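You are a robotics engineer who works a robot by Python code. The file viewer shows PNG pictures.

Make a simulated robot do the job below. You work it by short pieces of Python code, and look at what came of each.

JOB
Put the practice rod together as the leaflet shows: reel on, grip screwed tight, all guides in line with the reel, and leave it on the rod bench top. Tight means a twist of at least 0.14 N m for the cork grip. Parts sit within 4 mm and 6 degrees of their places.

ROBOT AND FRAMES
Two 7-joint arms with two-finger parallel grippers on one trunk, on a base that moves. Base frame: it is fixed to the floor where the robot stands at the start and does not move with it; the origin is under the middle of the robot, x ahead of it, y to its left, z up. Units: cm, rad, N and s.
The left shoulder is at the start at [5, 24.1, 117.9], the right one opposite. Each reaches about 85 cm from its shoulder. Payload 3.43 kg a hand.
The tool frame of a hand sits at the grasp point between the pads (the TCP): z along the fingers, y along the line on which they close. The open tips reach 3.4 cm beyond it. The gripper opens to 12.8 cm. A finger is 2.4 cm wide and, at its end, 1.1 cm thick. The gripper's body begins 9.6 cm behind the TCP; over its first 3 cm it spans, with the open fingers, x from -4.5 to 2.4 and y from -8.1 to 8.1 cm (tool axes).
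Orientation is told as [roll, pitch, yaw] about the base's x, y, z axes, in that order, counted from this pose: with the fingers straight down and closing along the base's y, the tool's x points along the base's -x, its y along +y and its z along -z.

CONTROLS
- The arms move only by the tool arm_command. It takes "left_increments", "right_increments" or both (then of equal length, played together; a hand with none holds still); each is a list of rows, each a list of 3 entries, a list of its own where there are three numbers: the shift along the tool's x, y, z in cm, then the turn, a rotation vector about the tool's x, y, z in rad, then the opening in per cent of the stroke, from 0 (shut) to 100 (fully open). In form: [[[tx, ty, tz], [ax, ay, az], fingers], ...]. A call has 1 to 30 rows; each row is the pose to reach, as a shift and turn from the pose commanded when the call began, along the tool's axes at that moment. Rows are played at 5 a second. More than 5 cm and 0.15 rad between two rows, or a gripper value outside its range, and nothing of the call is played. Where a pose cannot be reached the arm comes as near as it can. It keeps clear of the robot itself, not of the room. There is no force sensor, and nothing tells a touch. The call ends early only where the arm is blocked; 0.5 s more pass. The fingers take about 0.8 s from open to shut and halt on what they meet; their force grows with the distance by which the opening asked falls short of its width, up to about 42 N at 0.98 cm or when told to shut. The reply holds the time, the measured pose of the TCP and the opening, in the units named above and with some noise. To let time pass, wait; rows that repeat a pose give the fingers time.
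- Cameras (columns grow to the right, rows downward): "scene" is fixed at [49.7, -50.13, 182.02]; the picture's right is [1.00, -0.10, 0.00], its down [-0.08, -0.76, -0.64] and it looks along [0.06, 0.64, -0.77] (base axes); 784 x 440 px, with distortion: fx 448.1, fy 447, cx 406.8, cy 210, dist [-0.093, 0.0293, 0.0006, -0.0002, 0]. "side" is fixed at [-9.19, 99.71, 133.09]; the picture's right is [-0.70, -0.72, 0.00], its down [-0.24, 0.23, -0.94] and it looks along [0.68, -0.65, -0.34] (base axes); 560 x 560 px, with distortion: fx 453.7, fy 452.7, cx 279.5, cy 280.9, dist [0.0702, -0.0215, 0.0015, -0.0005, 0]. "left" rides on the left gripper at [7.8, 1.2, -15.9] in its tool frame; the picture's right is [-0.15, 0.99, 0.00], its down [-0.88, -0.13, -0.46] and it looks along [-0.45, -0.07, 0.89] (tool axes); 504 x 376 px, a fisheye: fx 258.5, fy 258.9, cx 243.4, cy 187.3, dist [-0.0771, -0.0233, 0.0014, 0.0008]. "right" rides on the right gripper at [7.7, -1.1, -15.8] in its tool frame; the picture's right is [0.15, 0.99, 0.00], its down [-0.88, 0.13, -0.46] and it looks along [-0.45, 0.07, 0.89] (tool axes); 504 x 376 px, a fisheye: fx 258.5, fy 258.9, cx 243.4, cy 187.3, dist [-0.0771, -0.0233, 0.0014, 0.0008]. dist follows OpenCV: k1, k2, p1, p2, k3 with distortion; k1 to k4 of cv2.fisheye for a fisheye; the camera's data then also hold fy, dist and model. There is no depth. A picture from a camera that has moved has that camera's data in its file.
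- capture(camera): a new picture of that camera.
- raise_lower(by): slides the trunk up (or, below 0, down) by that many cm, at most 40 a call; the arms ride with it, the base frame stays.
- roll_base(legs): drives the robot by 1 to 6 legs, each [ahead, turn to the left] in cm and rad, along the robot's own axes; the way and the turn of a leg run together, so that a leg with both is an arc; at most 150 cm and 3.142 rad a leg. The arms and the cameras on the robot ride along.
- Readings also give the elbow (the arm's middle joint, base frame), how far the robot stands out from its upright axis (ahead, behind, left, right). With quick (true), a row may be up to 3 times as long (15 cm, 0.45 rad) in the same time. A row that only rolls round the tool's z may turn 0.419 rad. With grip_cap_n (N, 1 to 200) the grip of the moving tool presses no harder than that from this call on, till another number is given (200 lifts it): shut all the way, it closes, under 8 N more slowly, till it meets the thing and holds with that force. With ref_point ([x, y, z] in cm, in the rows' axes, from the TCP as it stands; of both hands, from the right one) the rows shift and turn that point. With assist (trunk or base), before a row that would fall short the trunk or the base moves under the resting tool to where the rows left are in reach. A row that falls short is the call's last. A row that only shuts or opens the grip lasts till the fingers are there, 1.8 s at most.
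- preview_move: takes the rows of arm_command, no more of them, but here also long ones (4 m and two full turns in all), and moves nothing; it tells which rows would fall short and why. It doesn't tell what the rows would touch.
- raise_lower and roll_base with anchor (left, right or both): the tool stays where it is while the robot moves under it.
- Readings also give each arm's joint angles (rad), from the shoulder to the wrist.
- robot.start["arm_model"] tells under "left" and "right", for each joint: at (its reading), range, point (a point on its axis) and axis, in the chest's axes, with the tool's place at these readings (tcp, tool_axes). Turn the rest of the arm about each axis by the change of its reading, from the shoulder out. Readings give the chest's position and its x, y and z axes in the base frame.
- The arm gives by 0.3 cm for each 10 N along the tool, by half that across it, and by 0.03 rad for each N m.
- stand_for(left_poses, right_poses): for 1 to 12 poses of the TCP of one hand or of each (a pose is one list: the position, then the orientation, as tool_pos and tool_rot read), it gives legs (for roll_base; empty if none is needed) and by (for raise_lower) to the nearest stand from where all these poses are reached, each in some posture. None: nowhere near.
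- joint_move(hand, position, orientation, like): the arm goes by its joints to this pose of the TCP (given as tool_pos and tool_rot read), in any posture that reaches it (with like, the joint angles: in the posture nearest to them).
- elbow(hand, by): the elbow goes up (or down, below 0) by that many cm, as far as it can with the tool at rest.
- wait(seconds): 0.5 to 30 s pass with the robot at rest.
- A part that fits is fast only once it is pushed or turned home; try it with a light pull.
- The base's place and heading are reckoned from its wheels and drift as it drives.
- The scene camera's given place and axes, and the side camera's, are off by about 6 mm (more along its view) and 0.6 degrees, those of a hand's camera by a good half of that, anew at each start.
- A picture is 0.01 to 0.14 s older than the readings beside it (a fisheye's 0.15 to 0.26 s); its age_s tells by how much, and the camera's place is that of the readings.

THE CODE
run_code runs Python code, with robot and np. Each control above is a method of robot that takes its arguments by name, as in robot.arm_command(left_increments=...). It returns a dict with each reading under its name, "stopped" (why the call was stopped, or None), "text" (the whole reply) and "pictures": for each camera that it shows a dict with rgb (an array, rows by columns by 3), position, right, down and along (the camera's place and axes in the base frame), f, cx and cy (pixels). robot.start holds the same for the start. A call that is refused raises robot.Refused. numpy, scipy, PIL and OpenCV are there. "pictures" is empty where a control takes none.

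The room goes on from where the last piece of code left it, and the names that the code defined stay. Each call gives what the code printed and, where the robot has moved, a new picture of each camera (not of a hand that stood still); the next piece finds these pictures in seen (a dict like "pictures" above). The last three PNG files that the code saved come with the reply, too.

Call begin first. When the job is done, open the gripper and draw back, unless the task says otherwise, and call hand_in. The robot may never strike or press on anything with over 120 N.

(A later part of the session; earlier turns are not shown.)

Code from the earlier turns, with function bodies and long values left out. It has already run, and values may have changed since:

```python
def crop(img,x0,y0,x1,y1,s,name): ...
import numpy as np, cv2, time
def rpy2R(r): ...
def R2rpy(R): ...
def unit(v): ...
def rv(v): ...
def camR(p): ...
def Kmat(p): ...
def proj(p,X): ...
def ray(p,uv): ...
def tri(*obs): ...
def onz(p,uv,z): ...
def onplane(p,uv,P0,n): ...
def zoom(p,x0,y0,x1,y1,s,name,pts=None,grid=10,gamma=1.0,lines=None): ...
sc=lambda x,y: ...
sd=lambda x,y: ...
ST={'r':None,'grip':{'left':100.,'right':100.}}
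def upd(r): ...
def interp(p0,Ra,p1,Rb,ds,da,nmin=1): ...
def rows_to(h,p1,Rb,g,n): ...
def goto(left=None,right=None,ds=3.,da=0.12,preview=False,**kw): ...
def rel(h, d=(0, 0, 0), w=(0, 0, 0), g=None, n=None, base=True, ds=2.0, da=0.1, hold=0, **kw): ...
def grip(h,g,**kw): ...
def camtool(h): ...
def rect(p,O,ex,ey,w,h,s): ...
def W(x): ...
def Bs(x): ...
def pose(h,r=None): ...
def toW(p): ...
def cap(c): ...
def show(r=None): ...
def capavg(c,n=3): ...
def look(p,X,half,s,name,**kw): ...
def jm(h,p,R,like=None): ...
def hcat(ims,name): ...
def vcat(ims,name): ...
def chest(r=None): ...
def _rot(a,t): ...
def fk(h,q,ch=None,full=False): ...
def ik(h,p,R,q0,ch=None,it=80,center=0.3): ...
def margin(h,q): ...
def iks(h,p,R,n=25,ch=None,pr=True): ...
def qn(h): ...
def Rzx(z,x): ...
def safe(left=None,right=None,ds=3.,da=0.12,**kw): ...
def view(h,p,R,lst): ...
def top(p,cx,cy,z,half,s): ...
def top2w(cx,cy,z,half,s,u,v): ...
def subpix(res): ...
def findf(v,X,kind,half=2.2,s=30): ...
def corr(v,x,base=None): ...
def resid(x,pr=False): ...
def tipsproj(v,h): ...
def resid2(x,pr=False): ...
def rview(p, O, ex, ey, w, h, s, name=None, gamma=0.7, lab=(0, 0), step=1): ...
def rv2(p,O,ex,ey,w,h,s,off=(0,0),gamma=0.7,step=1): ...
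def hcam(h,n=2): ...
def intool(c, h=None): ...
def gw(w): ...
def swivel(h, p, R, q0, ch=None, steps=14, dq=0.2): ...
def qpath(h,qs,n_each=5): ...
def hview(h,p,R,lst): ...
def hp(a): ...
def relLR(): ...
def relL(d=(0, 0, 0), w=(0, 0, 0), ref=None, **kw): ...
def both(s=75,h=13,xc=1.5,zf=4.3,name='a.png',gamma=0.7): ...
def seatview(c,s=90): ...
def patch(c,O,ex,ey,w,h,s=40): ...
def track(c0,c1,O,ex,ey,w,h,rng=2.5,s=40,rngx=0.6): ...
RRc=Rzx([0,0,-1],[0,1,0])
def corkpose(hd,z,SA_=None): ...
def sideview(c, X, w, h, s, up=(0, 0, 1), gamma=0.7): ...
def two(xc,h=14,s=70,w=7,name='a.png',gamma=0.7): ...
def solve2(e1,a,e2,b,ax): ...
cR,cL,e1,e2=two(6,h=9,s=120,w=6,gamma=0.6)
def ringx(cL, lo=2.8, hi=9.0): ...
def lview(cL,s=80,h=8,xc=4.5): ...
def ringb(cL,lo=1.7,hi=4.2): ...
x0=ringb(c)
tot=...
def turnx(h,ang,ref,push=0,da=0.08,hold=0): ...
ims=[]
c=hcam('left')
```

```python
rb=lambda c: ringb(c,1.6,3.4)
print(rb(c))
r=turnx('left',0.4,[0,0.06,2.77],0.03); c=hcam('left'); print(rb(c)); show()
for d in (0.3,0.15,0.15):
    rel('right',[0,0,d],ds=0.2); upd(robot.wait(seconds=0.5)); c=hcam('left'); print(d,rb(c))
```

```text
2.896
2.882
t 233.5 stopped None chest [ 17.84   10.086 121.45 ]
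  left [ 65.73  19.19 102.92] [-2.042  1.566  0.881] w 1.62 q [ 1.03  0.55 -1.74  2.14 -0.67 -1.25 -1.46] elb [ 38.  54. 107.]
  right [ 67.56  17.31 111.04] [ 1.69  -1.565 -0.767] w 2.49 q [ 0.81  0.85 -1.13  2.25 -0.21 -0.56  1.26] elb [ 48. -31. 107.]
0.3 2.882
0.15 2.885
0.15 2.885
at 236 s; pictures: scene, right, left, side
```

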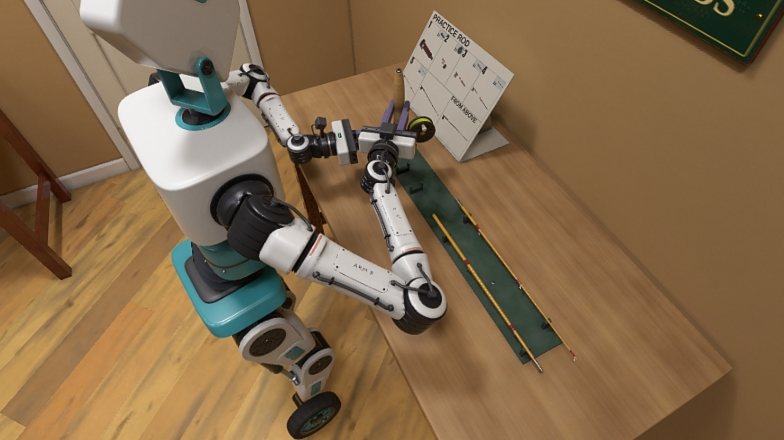

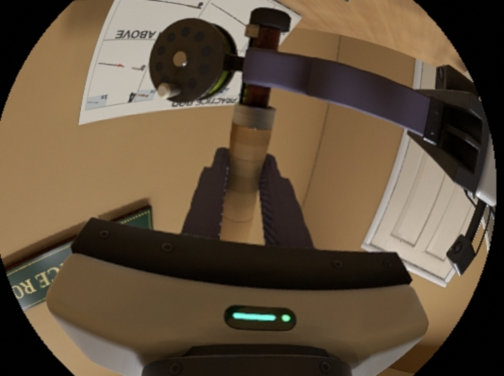

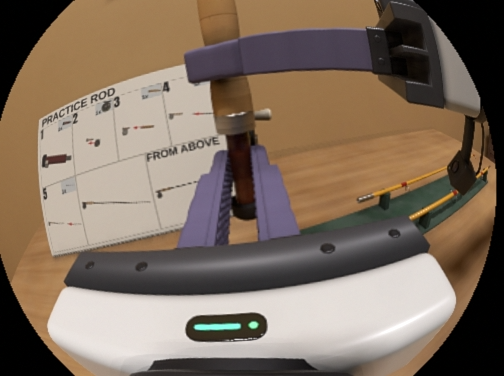

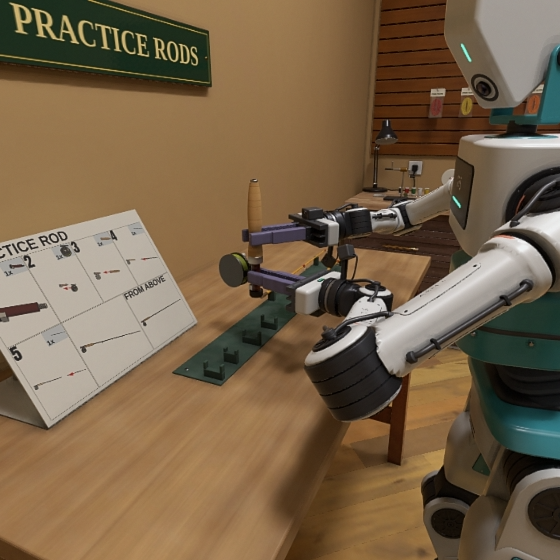

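```python
rel('right',[0,0,-0.28],ds=0.2); upd(robot.wait(seconds=0.5))
grip('right',gw(3.4)); upd(robot.wait(seconds=1)); c=hcam('left'); print(rb(c))
grip('right',gw(6)); c=hcam('left'); print(rb(c))
p,R=pose('right'); 
safe(right=(p+[0,0,1.5]+unit([1,-1,0])*0-R[:,2]*2+R[:,1]*0,R),ds=1)
p,R=pose('right'); safe(right=(p+[0,0,2]-R[:,2]*3.5,R),ds=1); show()
c=hcam('left'); print(rb(c))
print(iks('right',[68.4,18.6,116.5],rpy2R([0,0,0.5]),n=12))
```

```text
right width 3.39
2.882
right width 5.99
2.888
t 243.2 stopped None chest [ 17.853  10.092 121.45 ]
  left [ 65.77  19.31 102.95] [ 2.736  1.57  -0.622] w 1.62 q [ 1.04  0.55 -1.74  2.15 -0.66 -1.25 -1.46] elb [ 38.  54. 107.]
  right [ 64.21  13.08 114.75] [ 0.663 -1.566  0.259] w 5.99 q [ 0.83  1.04 -1.08  2.45 -0.1  -0.59  1.27] elb [ 46. -35. 111.]
2.883
   right [ 2.02  0.1  -1.69  1.06 -1.14  1.72 -2.47] margin 0.28 elbow [ 55.  -8. 135.] wrist [ 68.  19. 140.]
   right [ 1.99  0.1  -1.64  1.06  1.95 -1.75  0.68] margin 0.26 elbow [ 56.  -8. 134.] wrist [ 68.  19. 140.]
[array([ 2.021,  0.095, -1.692,  1.061, -1.142,  1.723, -2.469]), array([ 1.991,  0.098, -1.637,  1.061,  1.949, -1.752,  0.684])]
at 243 s; pictures: scene, right, left, side
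```

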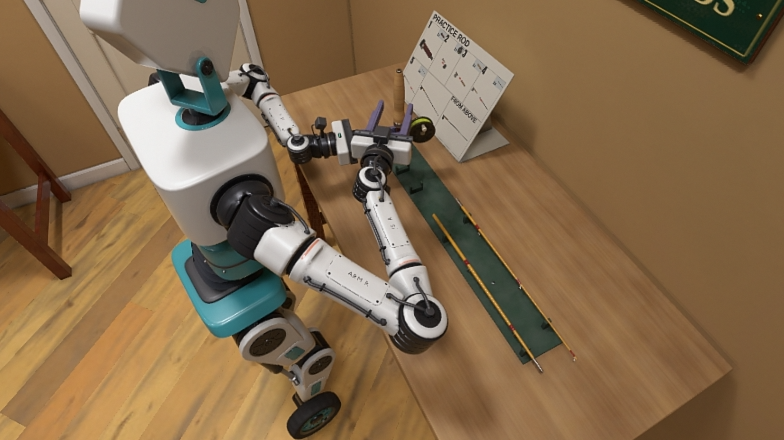

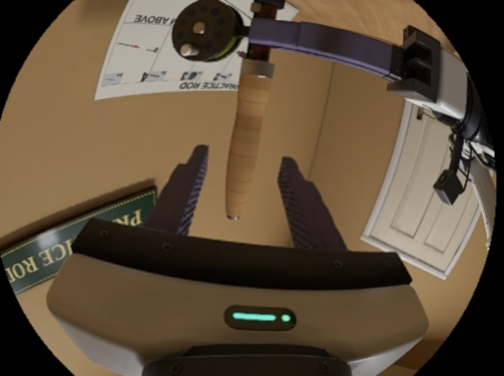

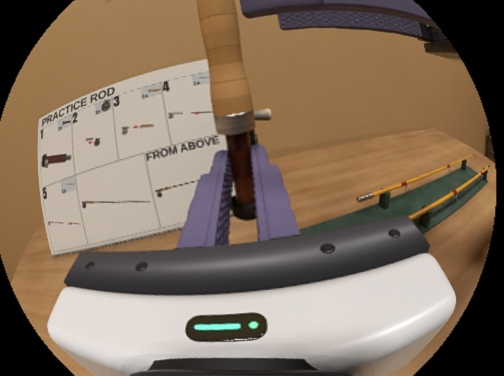

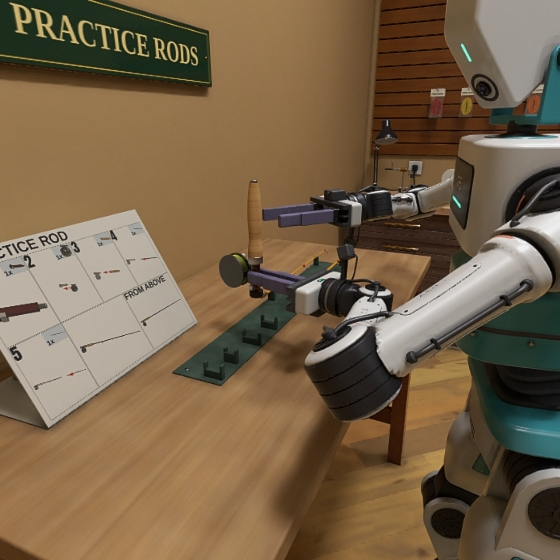

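```python
p,R=pose('right')
safe(right=([68,0,119],Rzx([0.35,0.94,0],[0,0,-1])))
safe(right=([68,0,120],rv([0,0,0.5])@Rzx([0.25,0.66,-0.7],[0,0,-1]))); show()
safe(right=([68,0,118],rpy2R([0,0,2.6]))); show()
turnx('left',-0.4,[0,0.06,2.77]); show()
```

```text
t 246.7 stopped None chest [ 17.827  10.08  121.45 ]
  left [ 65.75  19.29 102.95] [ 2.713  1.57  -0.648] w 1.62 q [ 1.04  0.55 -1.74  2.15 -0.66 -1.25 -1.46] elb [ 38.  54. 107.]
  right [ 68.07  -0.03 119.95] [-0.001 -0.788  1.707] w 5.99 q [ 1.58  1.02 -1.09  1.59 -0.95  1.52  2.35] elb [ 50. -34. 123.]
t 249.1 stopped None chest [ 17.849  10.082 121.5  ]
  left [ 65.84  19.32 102.98] [ 2.843  1.57  -0.517] w 1.62 q [ 1.05  0.55 -1.75  2.14 -0.66 -1.25 -1.45] elb [ 38.  54. 108.]
  right [ 67.98   0.24 117.94] [ 0.    -0.002  2.609] w 5.99 q [ 2.02  0.65 -1.58  1.52 -1.22  1.84  1.65] elb [ 54. -25. 133.]
t 251.1 stopped None chest [ 17.84   10.086 121.5  ]
  left [ 66.2   20.38 103.04] [ 2.941  1.563 -0.822] w 1.62 q [ 1.13  0.82 -1.74  2.07 -0.94 -0.59 -1.08] elb [ 34.  60. 112.]
  right [ 67.97   0.25 117.95] [-0.001 -0.004  2.606] w 5.99 q [ 2.02  0.66 -1.58  1.52 -1.21  1.84  1.65] elb [ 54. -25. 133.]
at 251 s; pictures: scene, right, left, side
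```

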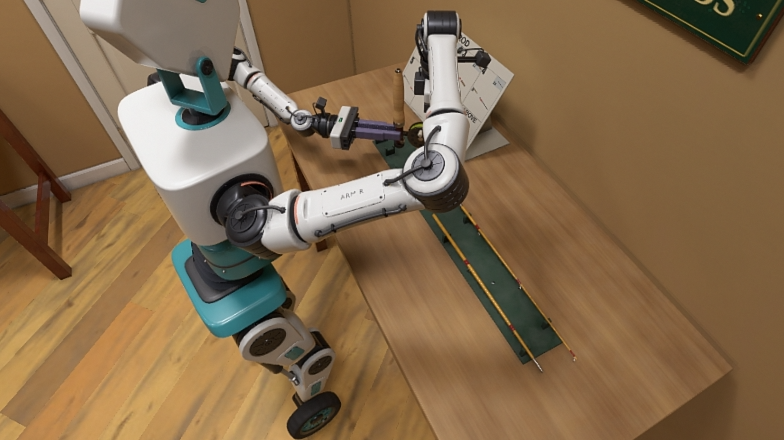

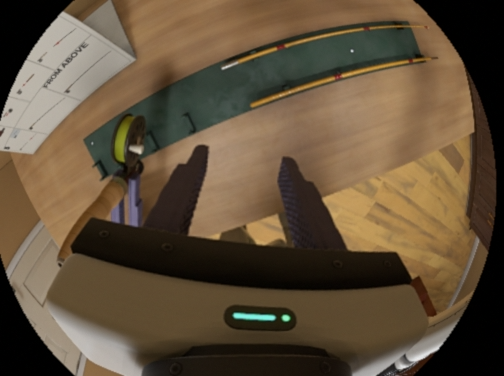

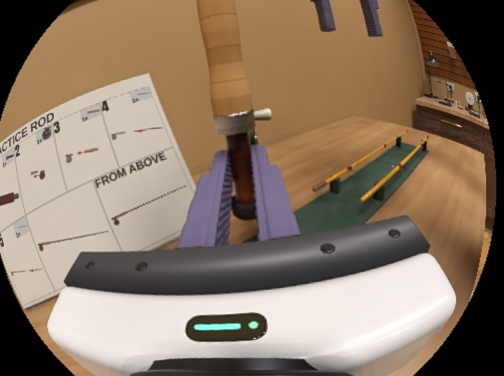

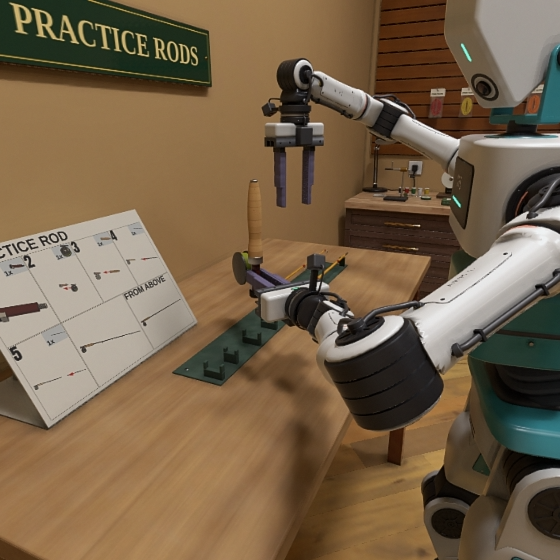

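```python
safe(right=([68.4,4,118],RRc)); safe(right=([68.4,9.5,118],RRc)); upd(robot.wait(seconds=0.5)); show()
cR=hcam('right'); cL=hcam('left'); pl,Rl=cL['tool']; print(pl,Rl[:,0])
def axpt(x): return pl+Rl@np.array([x,0.06,2.77])
print(axpt(2.9),axpt(19.8),cR['position'])
hcat([rv2(cR,axpt(19.8),[1,0,0],[0,1,0],5,5,140),rv2(cR,axpt(0),[1,0,0],[0,1,0],14,14,50)],'a.png')
```

```text
off right [ 0.198 -0.305  0.05 ] 0.004
off right [-0.271  0.179  0.07 ] 0.01
t 256.4 stopped None chest [ 17.947  10.194 121.43 ]
  left [ 66.2   20.38 103.04] [ 2.932  1.564 -0.827] w 1.62 q [ 1.14  0.82 -1.74  2.08 -0.93 -0.59 -1.08] elb [ 34.  60. 111.]
  right [ 68.12   9.67 118.06] [ 0.005 -0.001 -1.566] w 5.99 q [ 2.    0.38 -1.58  1.34 -1.21  1.81 -0.37] elb [ 56. -17. 134.]
[ 66.158  20.337 103.075] [-0.005  0.004  1.   ]
[ 68.366  18.692 105.992] [ 68.288  18.763 122.892] [ 66.63   17.59  134.586]
at 256 s; pictures: scene, right, side, a.png
```

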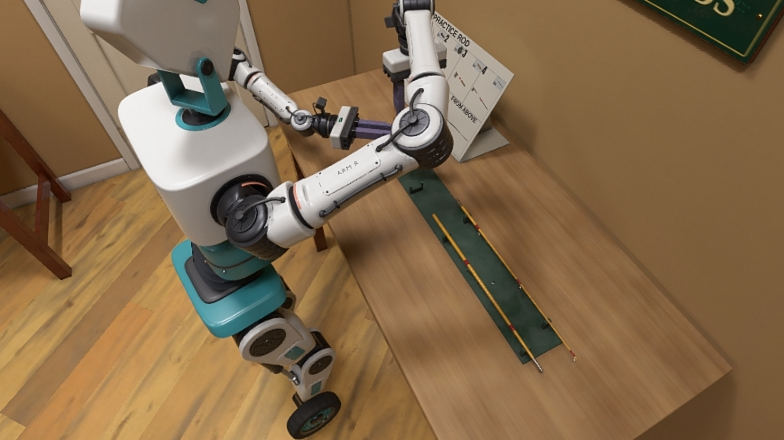

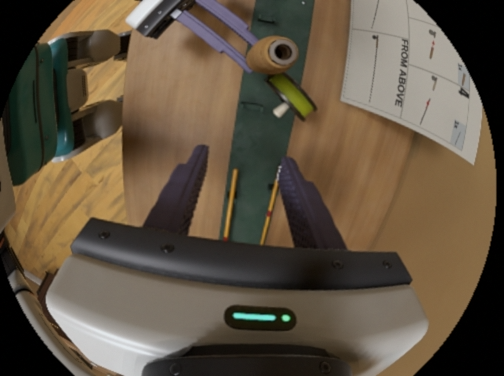

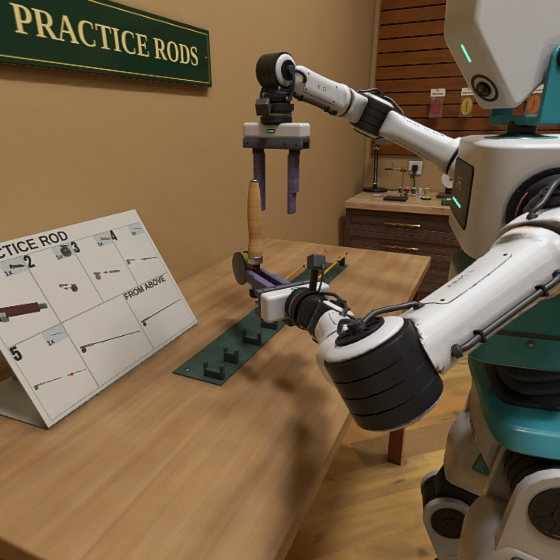

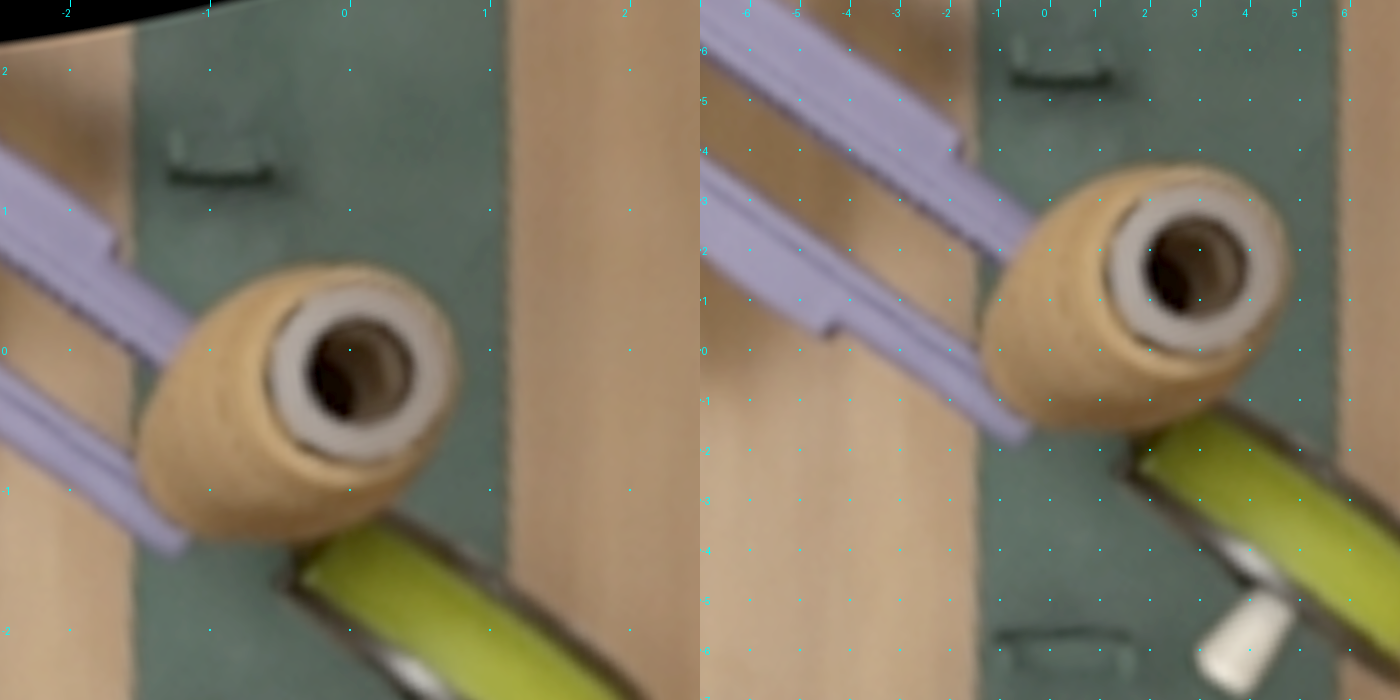

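```python
safe(right=([68.37,18.65,118],RRc),ds=1.5); safe(right=([68.37,18.65,116.5],RRc),ds=1); upd(robot.wait(seconds=0.5)); show()
def roll(h,ang,push=0,g=None,da=0.3,hold=0,**kw):
    n=int(np.ceil(abs(ang)/da)); g=ST['grip'][h] if g is None else g; ST['grip'][h]=g
    rows=[[[0,0,push*k/n],[0,0,ang*k/n],g] for k in range(1,n+1)]; rows+=[rows[-1]]*hold
    r=upd(robot.arm_command(**{h+'_increments':rows},**kw))
    if r['stopped']: print('STOPPED',r['stopped'])
    return r
def axview(c): return rview(intool(c),[0,0,4],[0,1,0],[0,0,-1],8,22,45)
a=hcam('right')
roll('right',-1.57); upd(robot.wait(seconds=0.5)); b=hcam('right'); show()
hcat([axview(a),axview(b)],'a.png')
```

```text
off right [ 0.312 -0.187 -0.03 ] 0.009
t 259.6 stopped None chest [ 17.947  10.194 121.43 ]
  left [ 66.2   20.39 103.03] [ 2.913  1.564 -0.848] w 1.62 q [ 1.14  0.82 -1.74  2.08 -0.93 -0.59 -1.08] elb [ 34.  60. 112.]
  right [ 68.32  18.85 116.57] [ 0.01   0.002 -1.576] w 5.99 q [ 1.96  0.1  -1.58  1.08 -1.24  1.77 -0.36] elb [ 56.  -8. 133.]
t 261.7 stopped None chest [ 17.938  10.198 121.43 ]
  left [ 66.2   20.38 103.03] [ 2.916  1.563 -0.845] w 1.62 q [ 1.14  0.82 -1.74  2.08 -0.93 -0.59 -1.08] elb [ 34.  60. 112.]
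  right [ 68.18  18.89 116.57] [-0.001 -0.007 -0.001] w 5.99 q [ 1.9   0.09 -1.46  1.07 -1.35  1.84 -1.92] elb [ 56.  -8. 132.]
at 262 s; pictures: scene, right, side, a.png
```

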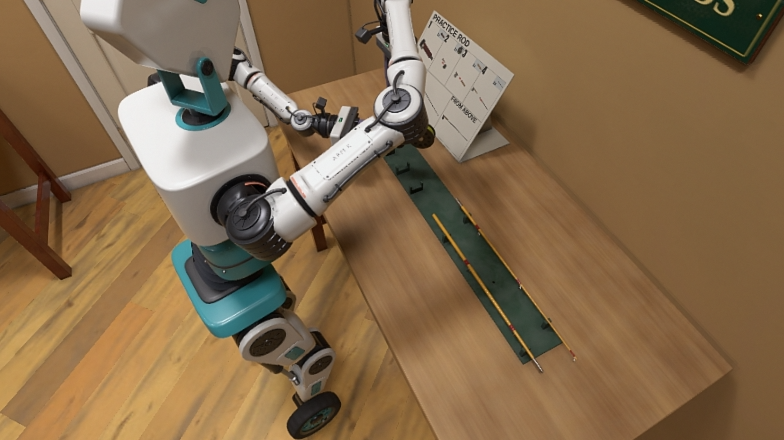

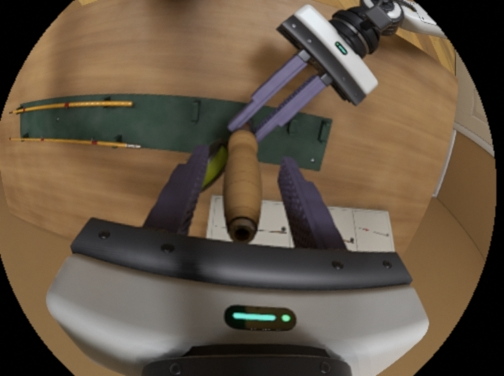

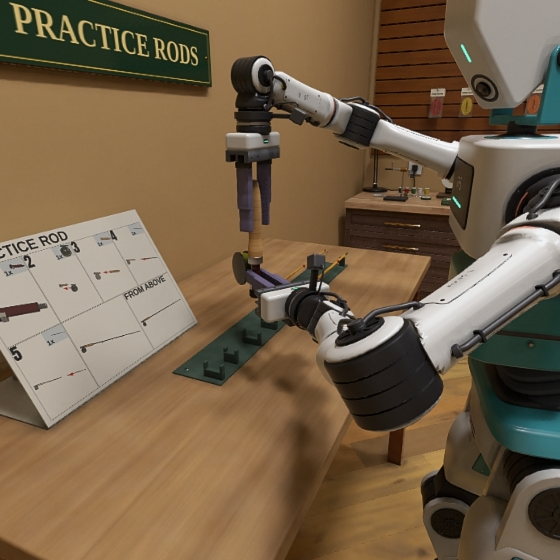

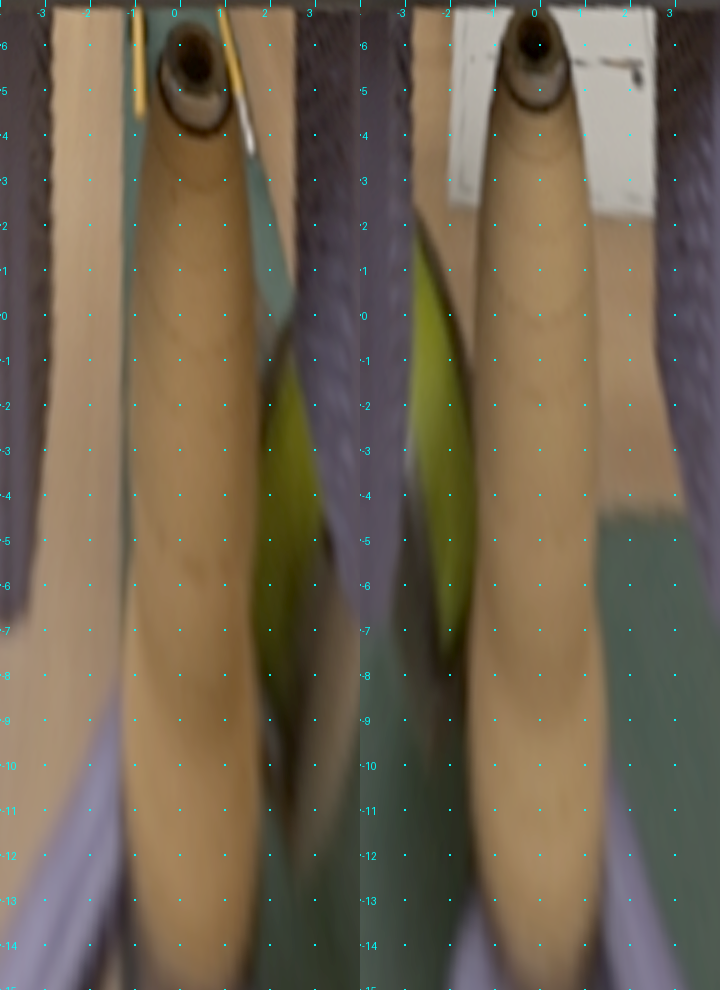

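```python
rel('right',[0.31,-0.05,0])
roll('right',-2.75-qn('right')[6]); upd(robot.wait(seconds=0.5)); a=hcam('right'); L_0=hcam('left'); print(rb(L_0)); show()
grip('right',0,grip_cap_n=10); upd(robot.wait(seconds=0.5)); b=hcam('right'); L_1=hcam('left')
ims=[axview(a),axview(b)]
for k in range(2):
    roll('right',2.7,da=0.2); upd(robot.wait(seconds=0.5)); L_=hcam('left'); v=hcam('right'); ims.append(axview(v))
    print(rb(L_),track(intool(L_0),intool(L_),[3,2,8.5],[0,1,0],[1,0,0],1.6,1.2,rng=0.6,rngx=1.5),qn('right'),pose('right')[0],pose('left')[0])
hcat(ims,'a.png')
```

```text
2.902
t 264.1 stopped None chest [ 17.947  10.194 121.43 ]
  left [ 66.2   20.38 103.03] [ 2.908  1.565 -0.853] w 1.62 q [ 1.14  0.82 -1.74  2.08 -0.93 -0.59 -1.08] elb [ 34.  60. 112.]
  right [ 68.64  18.84 116.38] [-0.005 -0.009  0.822] w 5.99 q [ 1.87  0.1  -1.42  1.07 -1.4   1.86 -2.74] elb [ 57.  -8. 131.]
right width 2.61
2.848 [0.024 0.053 0.858] [ 2.018  0.091 -1.695  1.056 -1.147  1.721 -0.096] [ 68.536  18.638 116.44 ] [ 66.232  20.379 103.07 ]
2.802 [0.002 0.37  0.738] [ 2.206  0.031 -2.051  1.056 -0.813  1.553  2.492] [ 68.522  18.686 116.43 ] [ 66.123  20.485 103.02 ]
at 276 s; pictures: scene, right, side, a.png
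```

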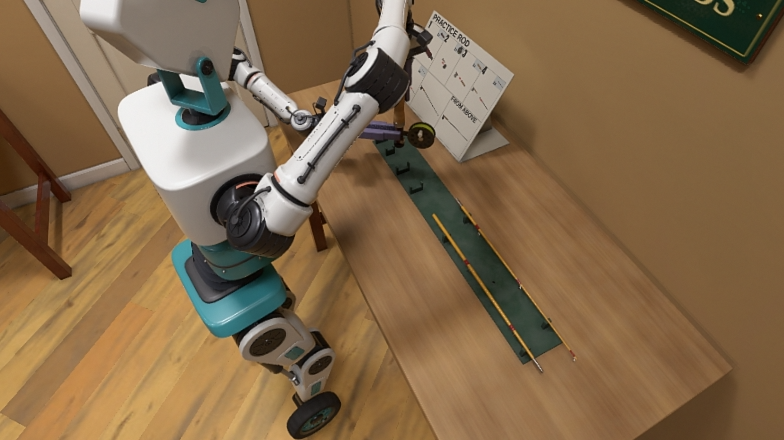

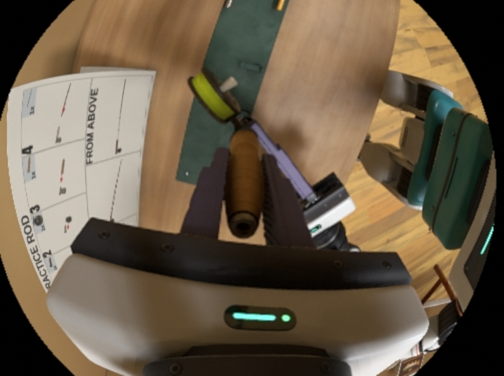

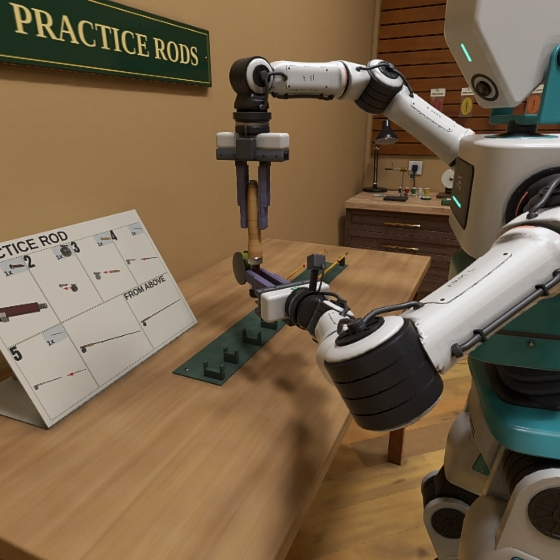

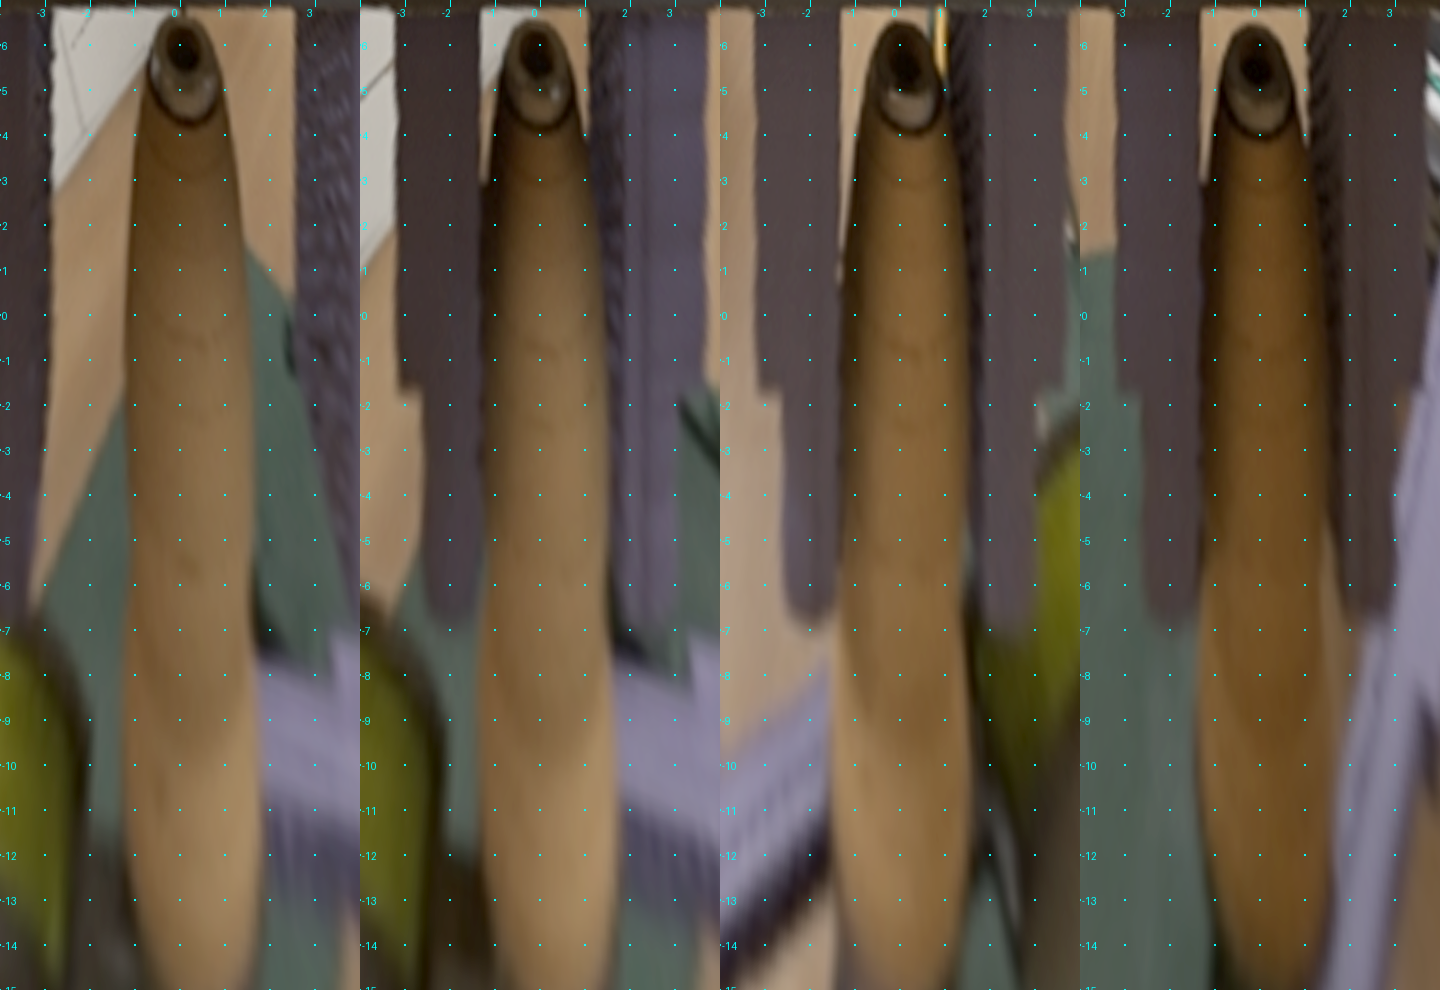

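```python
def lview2(c): return rview(intool(c),[4.5,0.6,2.77],[0,1,0],[1,0,0],5,11,60,gamma=0.6)
LS=[L_0,L_]
def rewind():
    grip('right',gw(4.6)); roll('right',-2.75-qn('right')[6],da=0.35); upd(robot.wait(seconds=0.5))
def stroke(cap_=10,parts=(2.7,2.7),da=0.2):
    grip('right',0,grip_cap_n=cap_); upd(robot.wait(seconds=0.5)); vs=[hcam('right')]; print('  start',rb(hcam('left')))
    for a_ in parts:
        roll('right',a_,da=da); upd(robot.wait(seconds=0.5)); L_=hcam('left'); vs.append(hcam('right')); LS.append(L_)
        print('  ',rb(L_),qn('right')[6],pose('right')[0],pose('left')[0])
    return vs
rewind(); L_=hcam('left'); LS.append(L_); print(rb(L_)); a=hcam('right')
vs=stroke()
hcat([axview(v) for v in [a]+vs],'a.png'); hcat([lview2(c) for c in LS],'b.png')
```

```text
right width 4.63
2.795
right width 2.62
  start 2.798
   2.729 0.051 [ 68.612  18.887 116.35 ] [ 66.302  20.448 103.06 ]
   2.681 2.644 [ 68.639  18.683 116.45 ] [ 66.191  20.438 103.07 ]
at 291 s; pictures: scene, right, side, a.png, b.png
```

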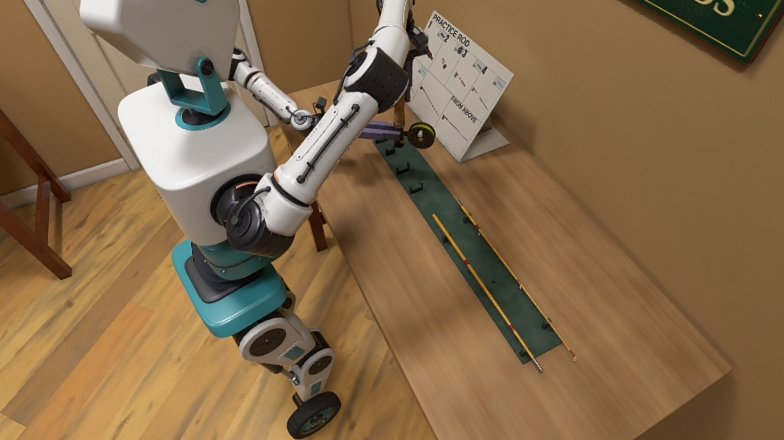

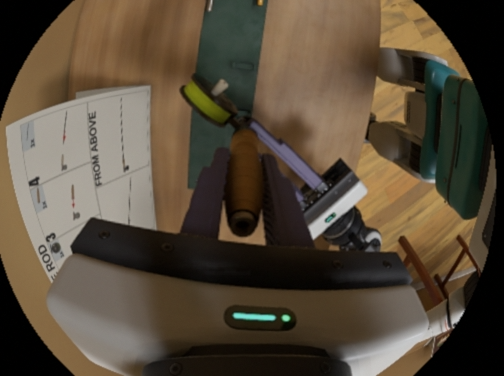

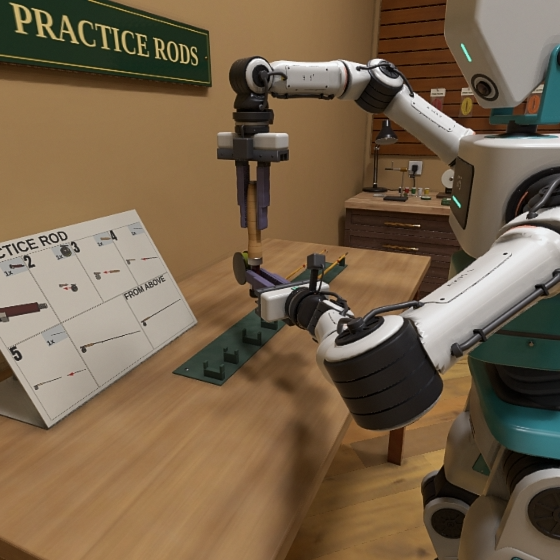

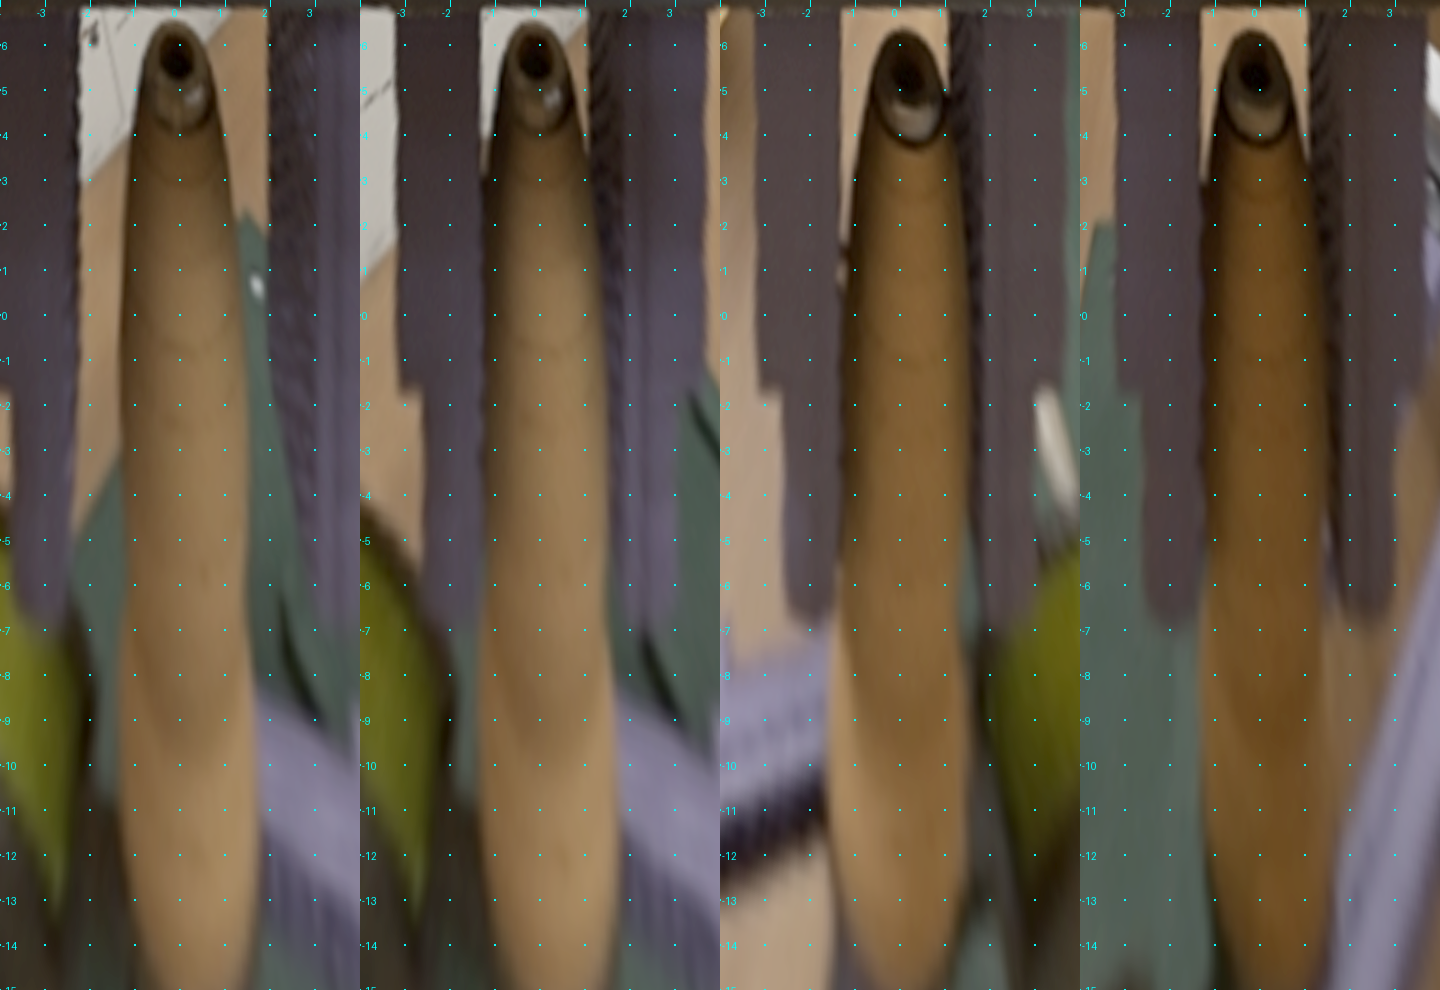

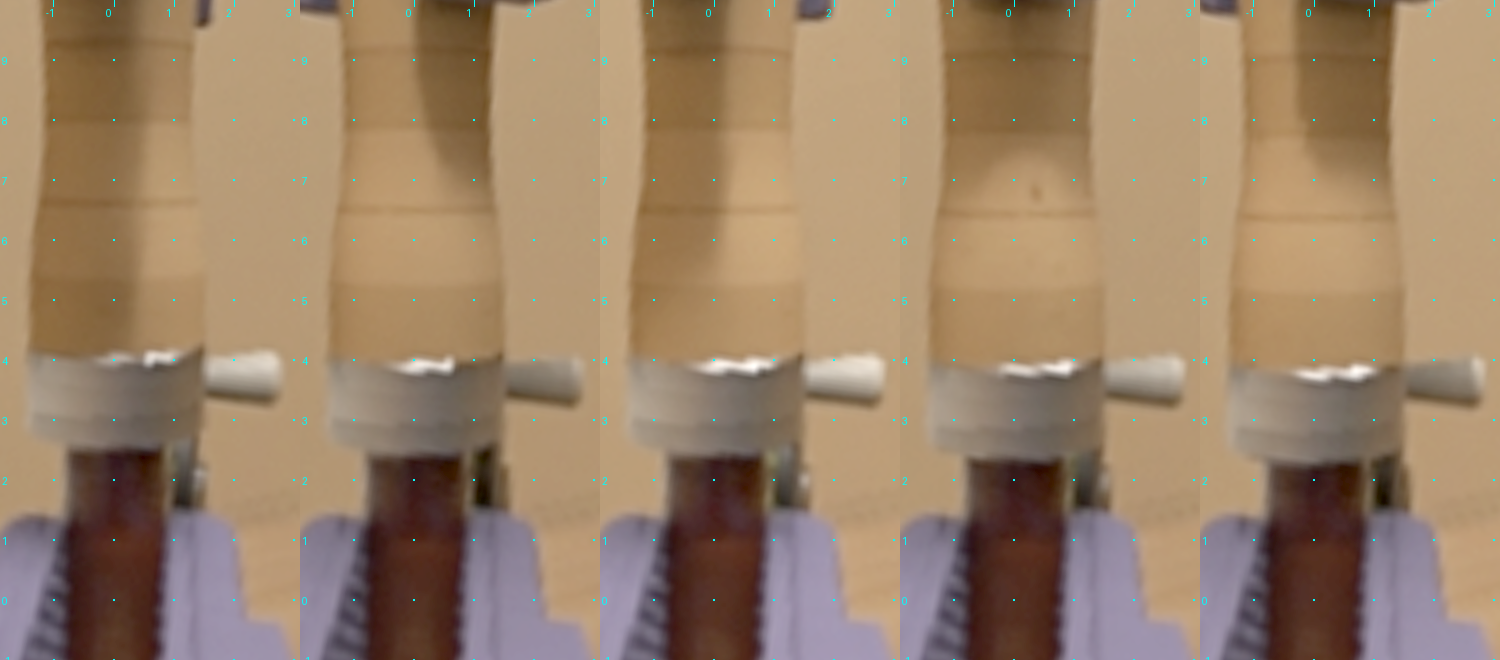

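```python
LS=[LS[-1]]
for k in range(2):
    rewind(); r0=rb(hcam('left')); vs=stroke(parts=(1.8,1.8,1.8)); r1=rb(LS[-1]); print('advance',round(r0-r1,3))
    if r0-r1<0.08: break
hcat([axview(v) for v in vs],'a.png'); hcat([lview2(c) for c in LS[-5:]],'b.png')
```

```text
right width 4.6
right width 2.68
  start 2.678
   2.635 -0.812 [ 68.59   18.584 116.53 ] [ 66.191  20.438 102.93 ]
   2.596 0.946 [ 68.592  18.616 116.49 ] [ 66.194  20.447 102.89 ]
   2.549 2.669 [ 68.675  18.691 116.54 ] [ 66.185  20.451 102.9  ]
advance 0.133
right width 4.61
right width 2.63
  start 2.551
   2.508 -0.834 [ 68.622  18.776 116.38 ] [ 66.272  20.481 103.06 ]
   2.458 0.927 [ 68.683  18.795 116.43 ] [ 66.243  20.46  103.02 ]
   2.428 2.649 [ 68.724  18.79  116.41 ] [ 66.206  20.421 103.02 ]
advance 0.122
at 324 s; pictures: scene, left, side, a.png, b.png
```

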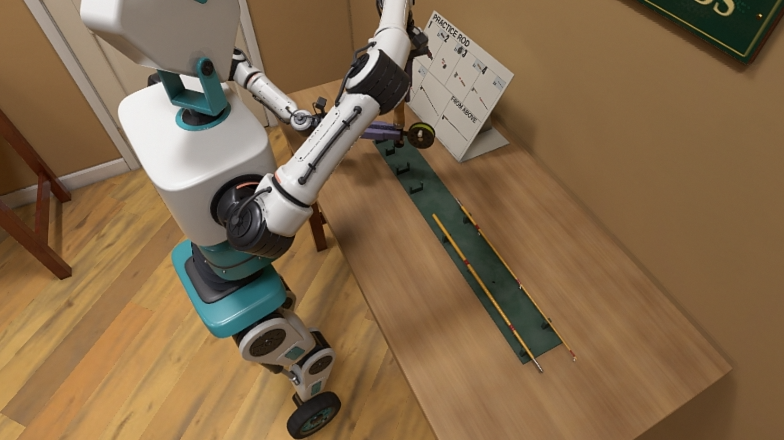

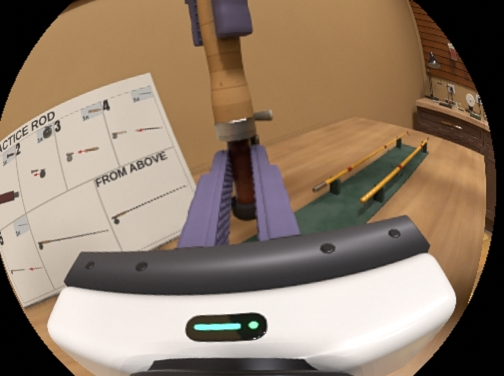

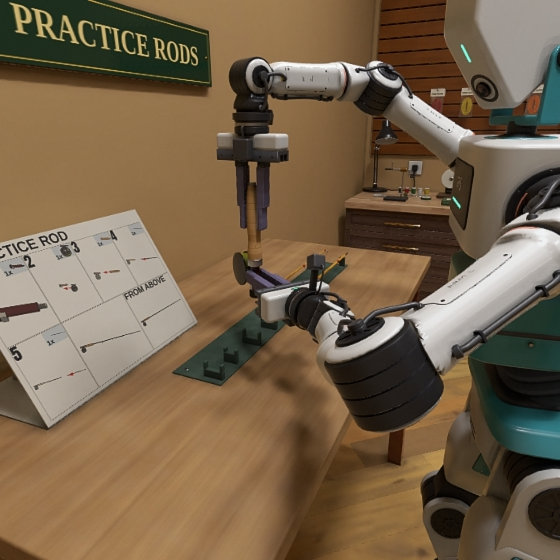

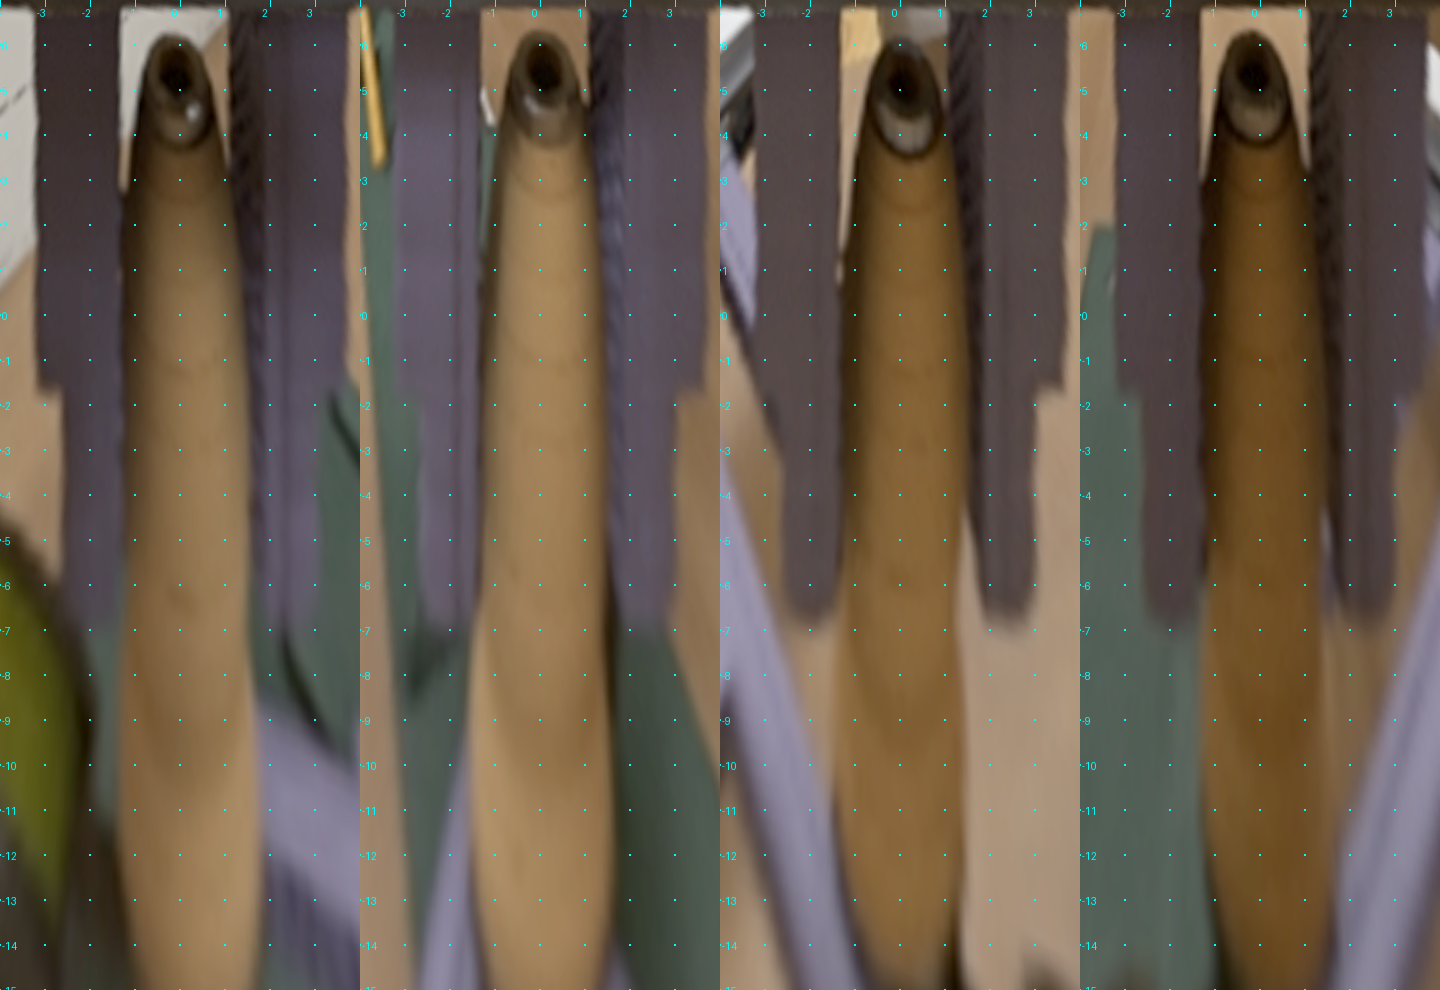

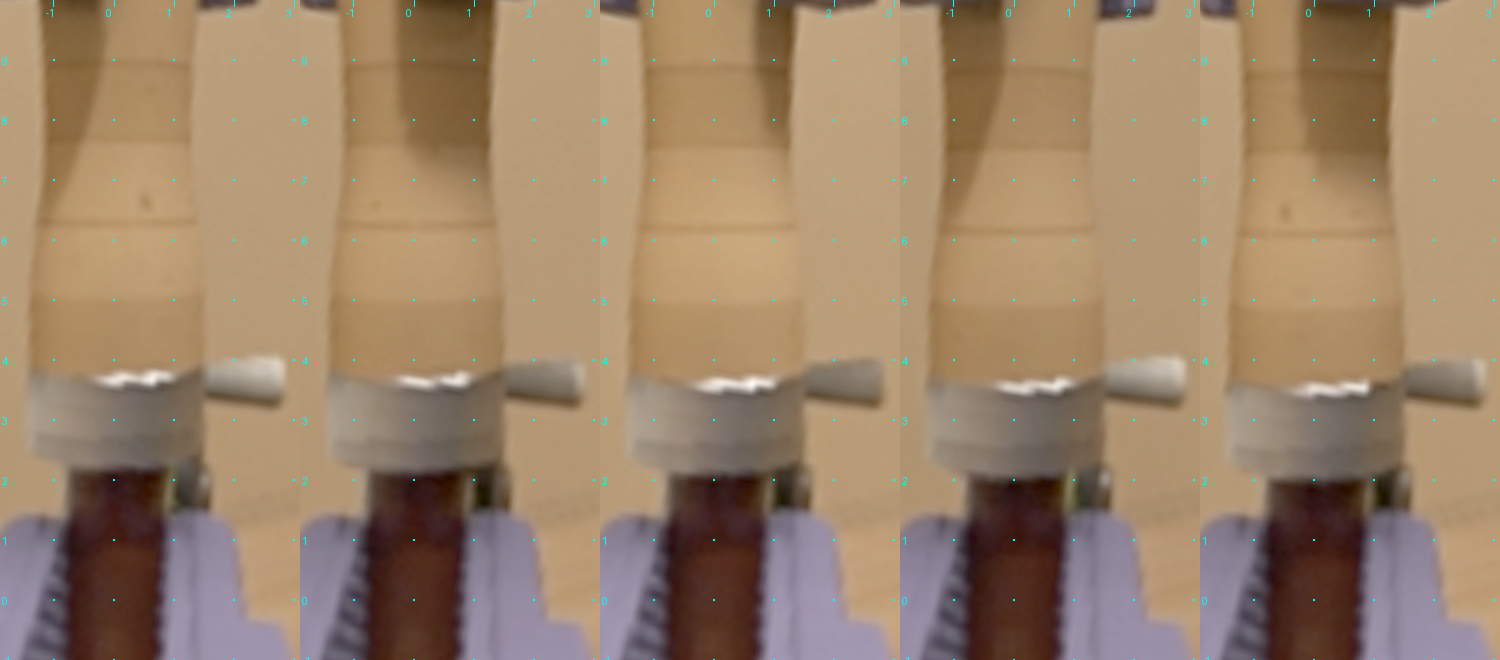

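```python
LS=[LS[-1]]
rewind(); LS.append(hcam('left')); r0=rb(LS[-1]); vs=stroke(parts=(0.9,)*6,da=0.12); r1=rb(LS[-1]); print('advance',round(r0-r1,3))
def lview3(c): return rview(intool(c),[5,0.6,2.77],[0,1,0],[1,0,0],4.8,7.5,78,gamma=0.8)
vcat([hcat([lview3(c) for c in LS[:4]],None),hcat([lview3(c) for c in LS[4:]],None)],'b.png')
```

```text
right width 4.6
right width 2.69
  start 2.434
   2.402 -1.719 [ 68.691  18.706 116.4  ] [ 66.21   20.376 103.01 ]
   2.393 -0.819 [ 68.537  18.723 116.38 ] [ 66.208  20.345 102.97 ]
   2.369 0.058 [ 68.601  18.859 116.4  ] [ 66.121  20.315 103.04 ]
   2.352 0.929 [ 68.592  18.755 116.31 ] [ 66.229  20.508 103.05 ]
   2.36 1.806 [ 68.507  18.81  116.23 ] [ 66.21   20.376 103.   ]
   2.357 2.648 [ 68.654  18.774 116.46 ] [ 66.213  20.386 103.02 ]
advance 0.073
at 347 s; pictures: scene, left, side, b.png
```

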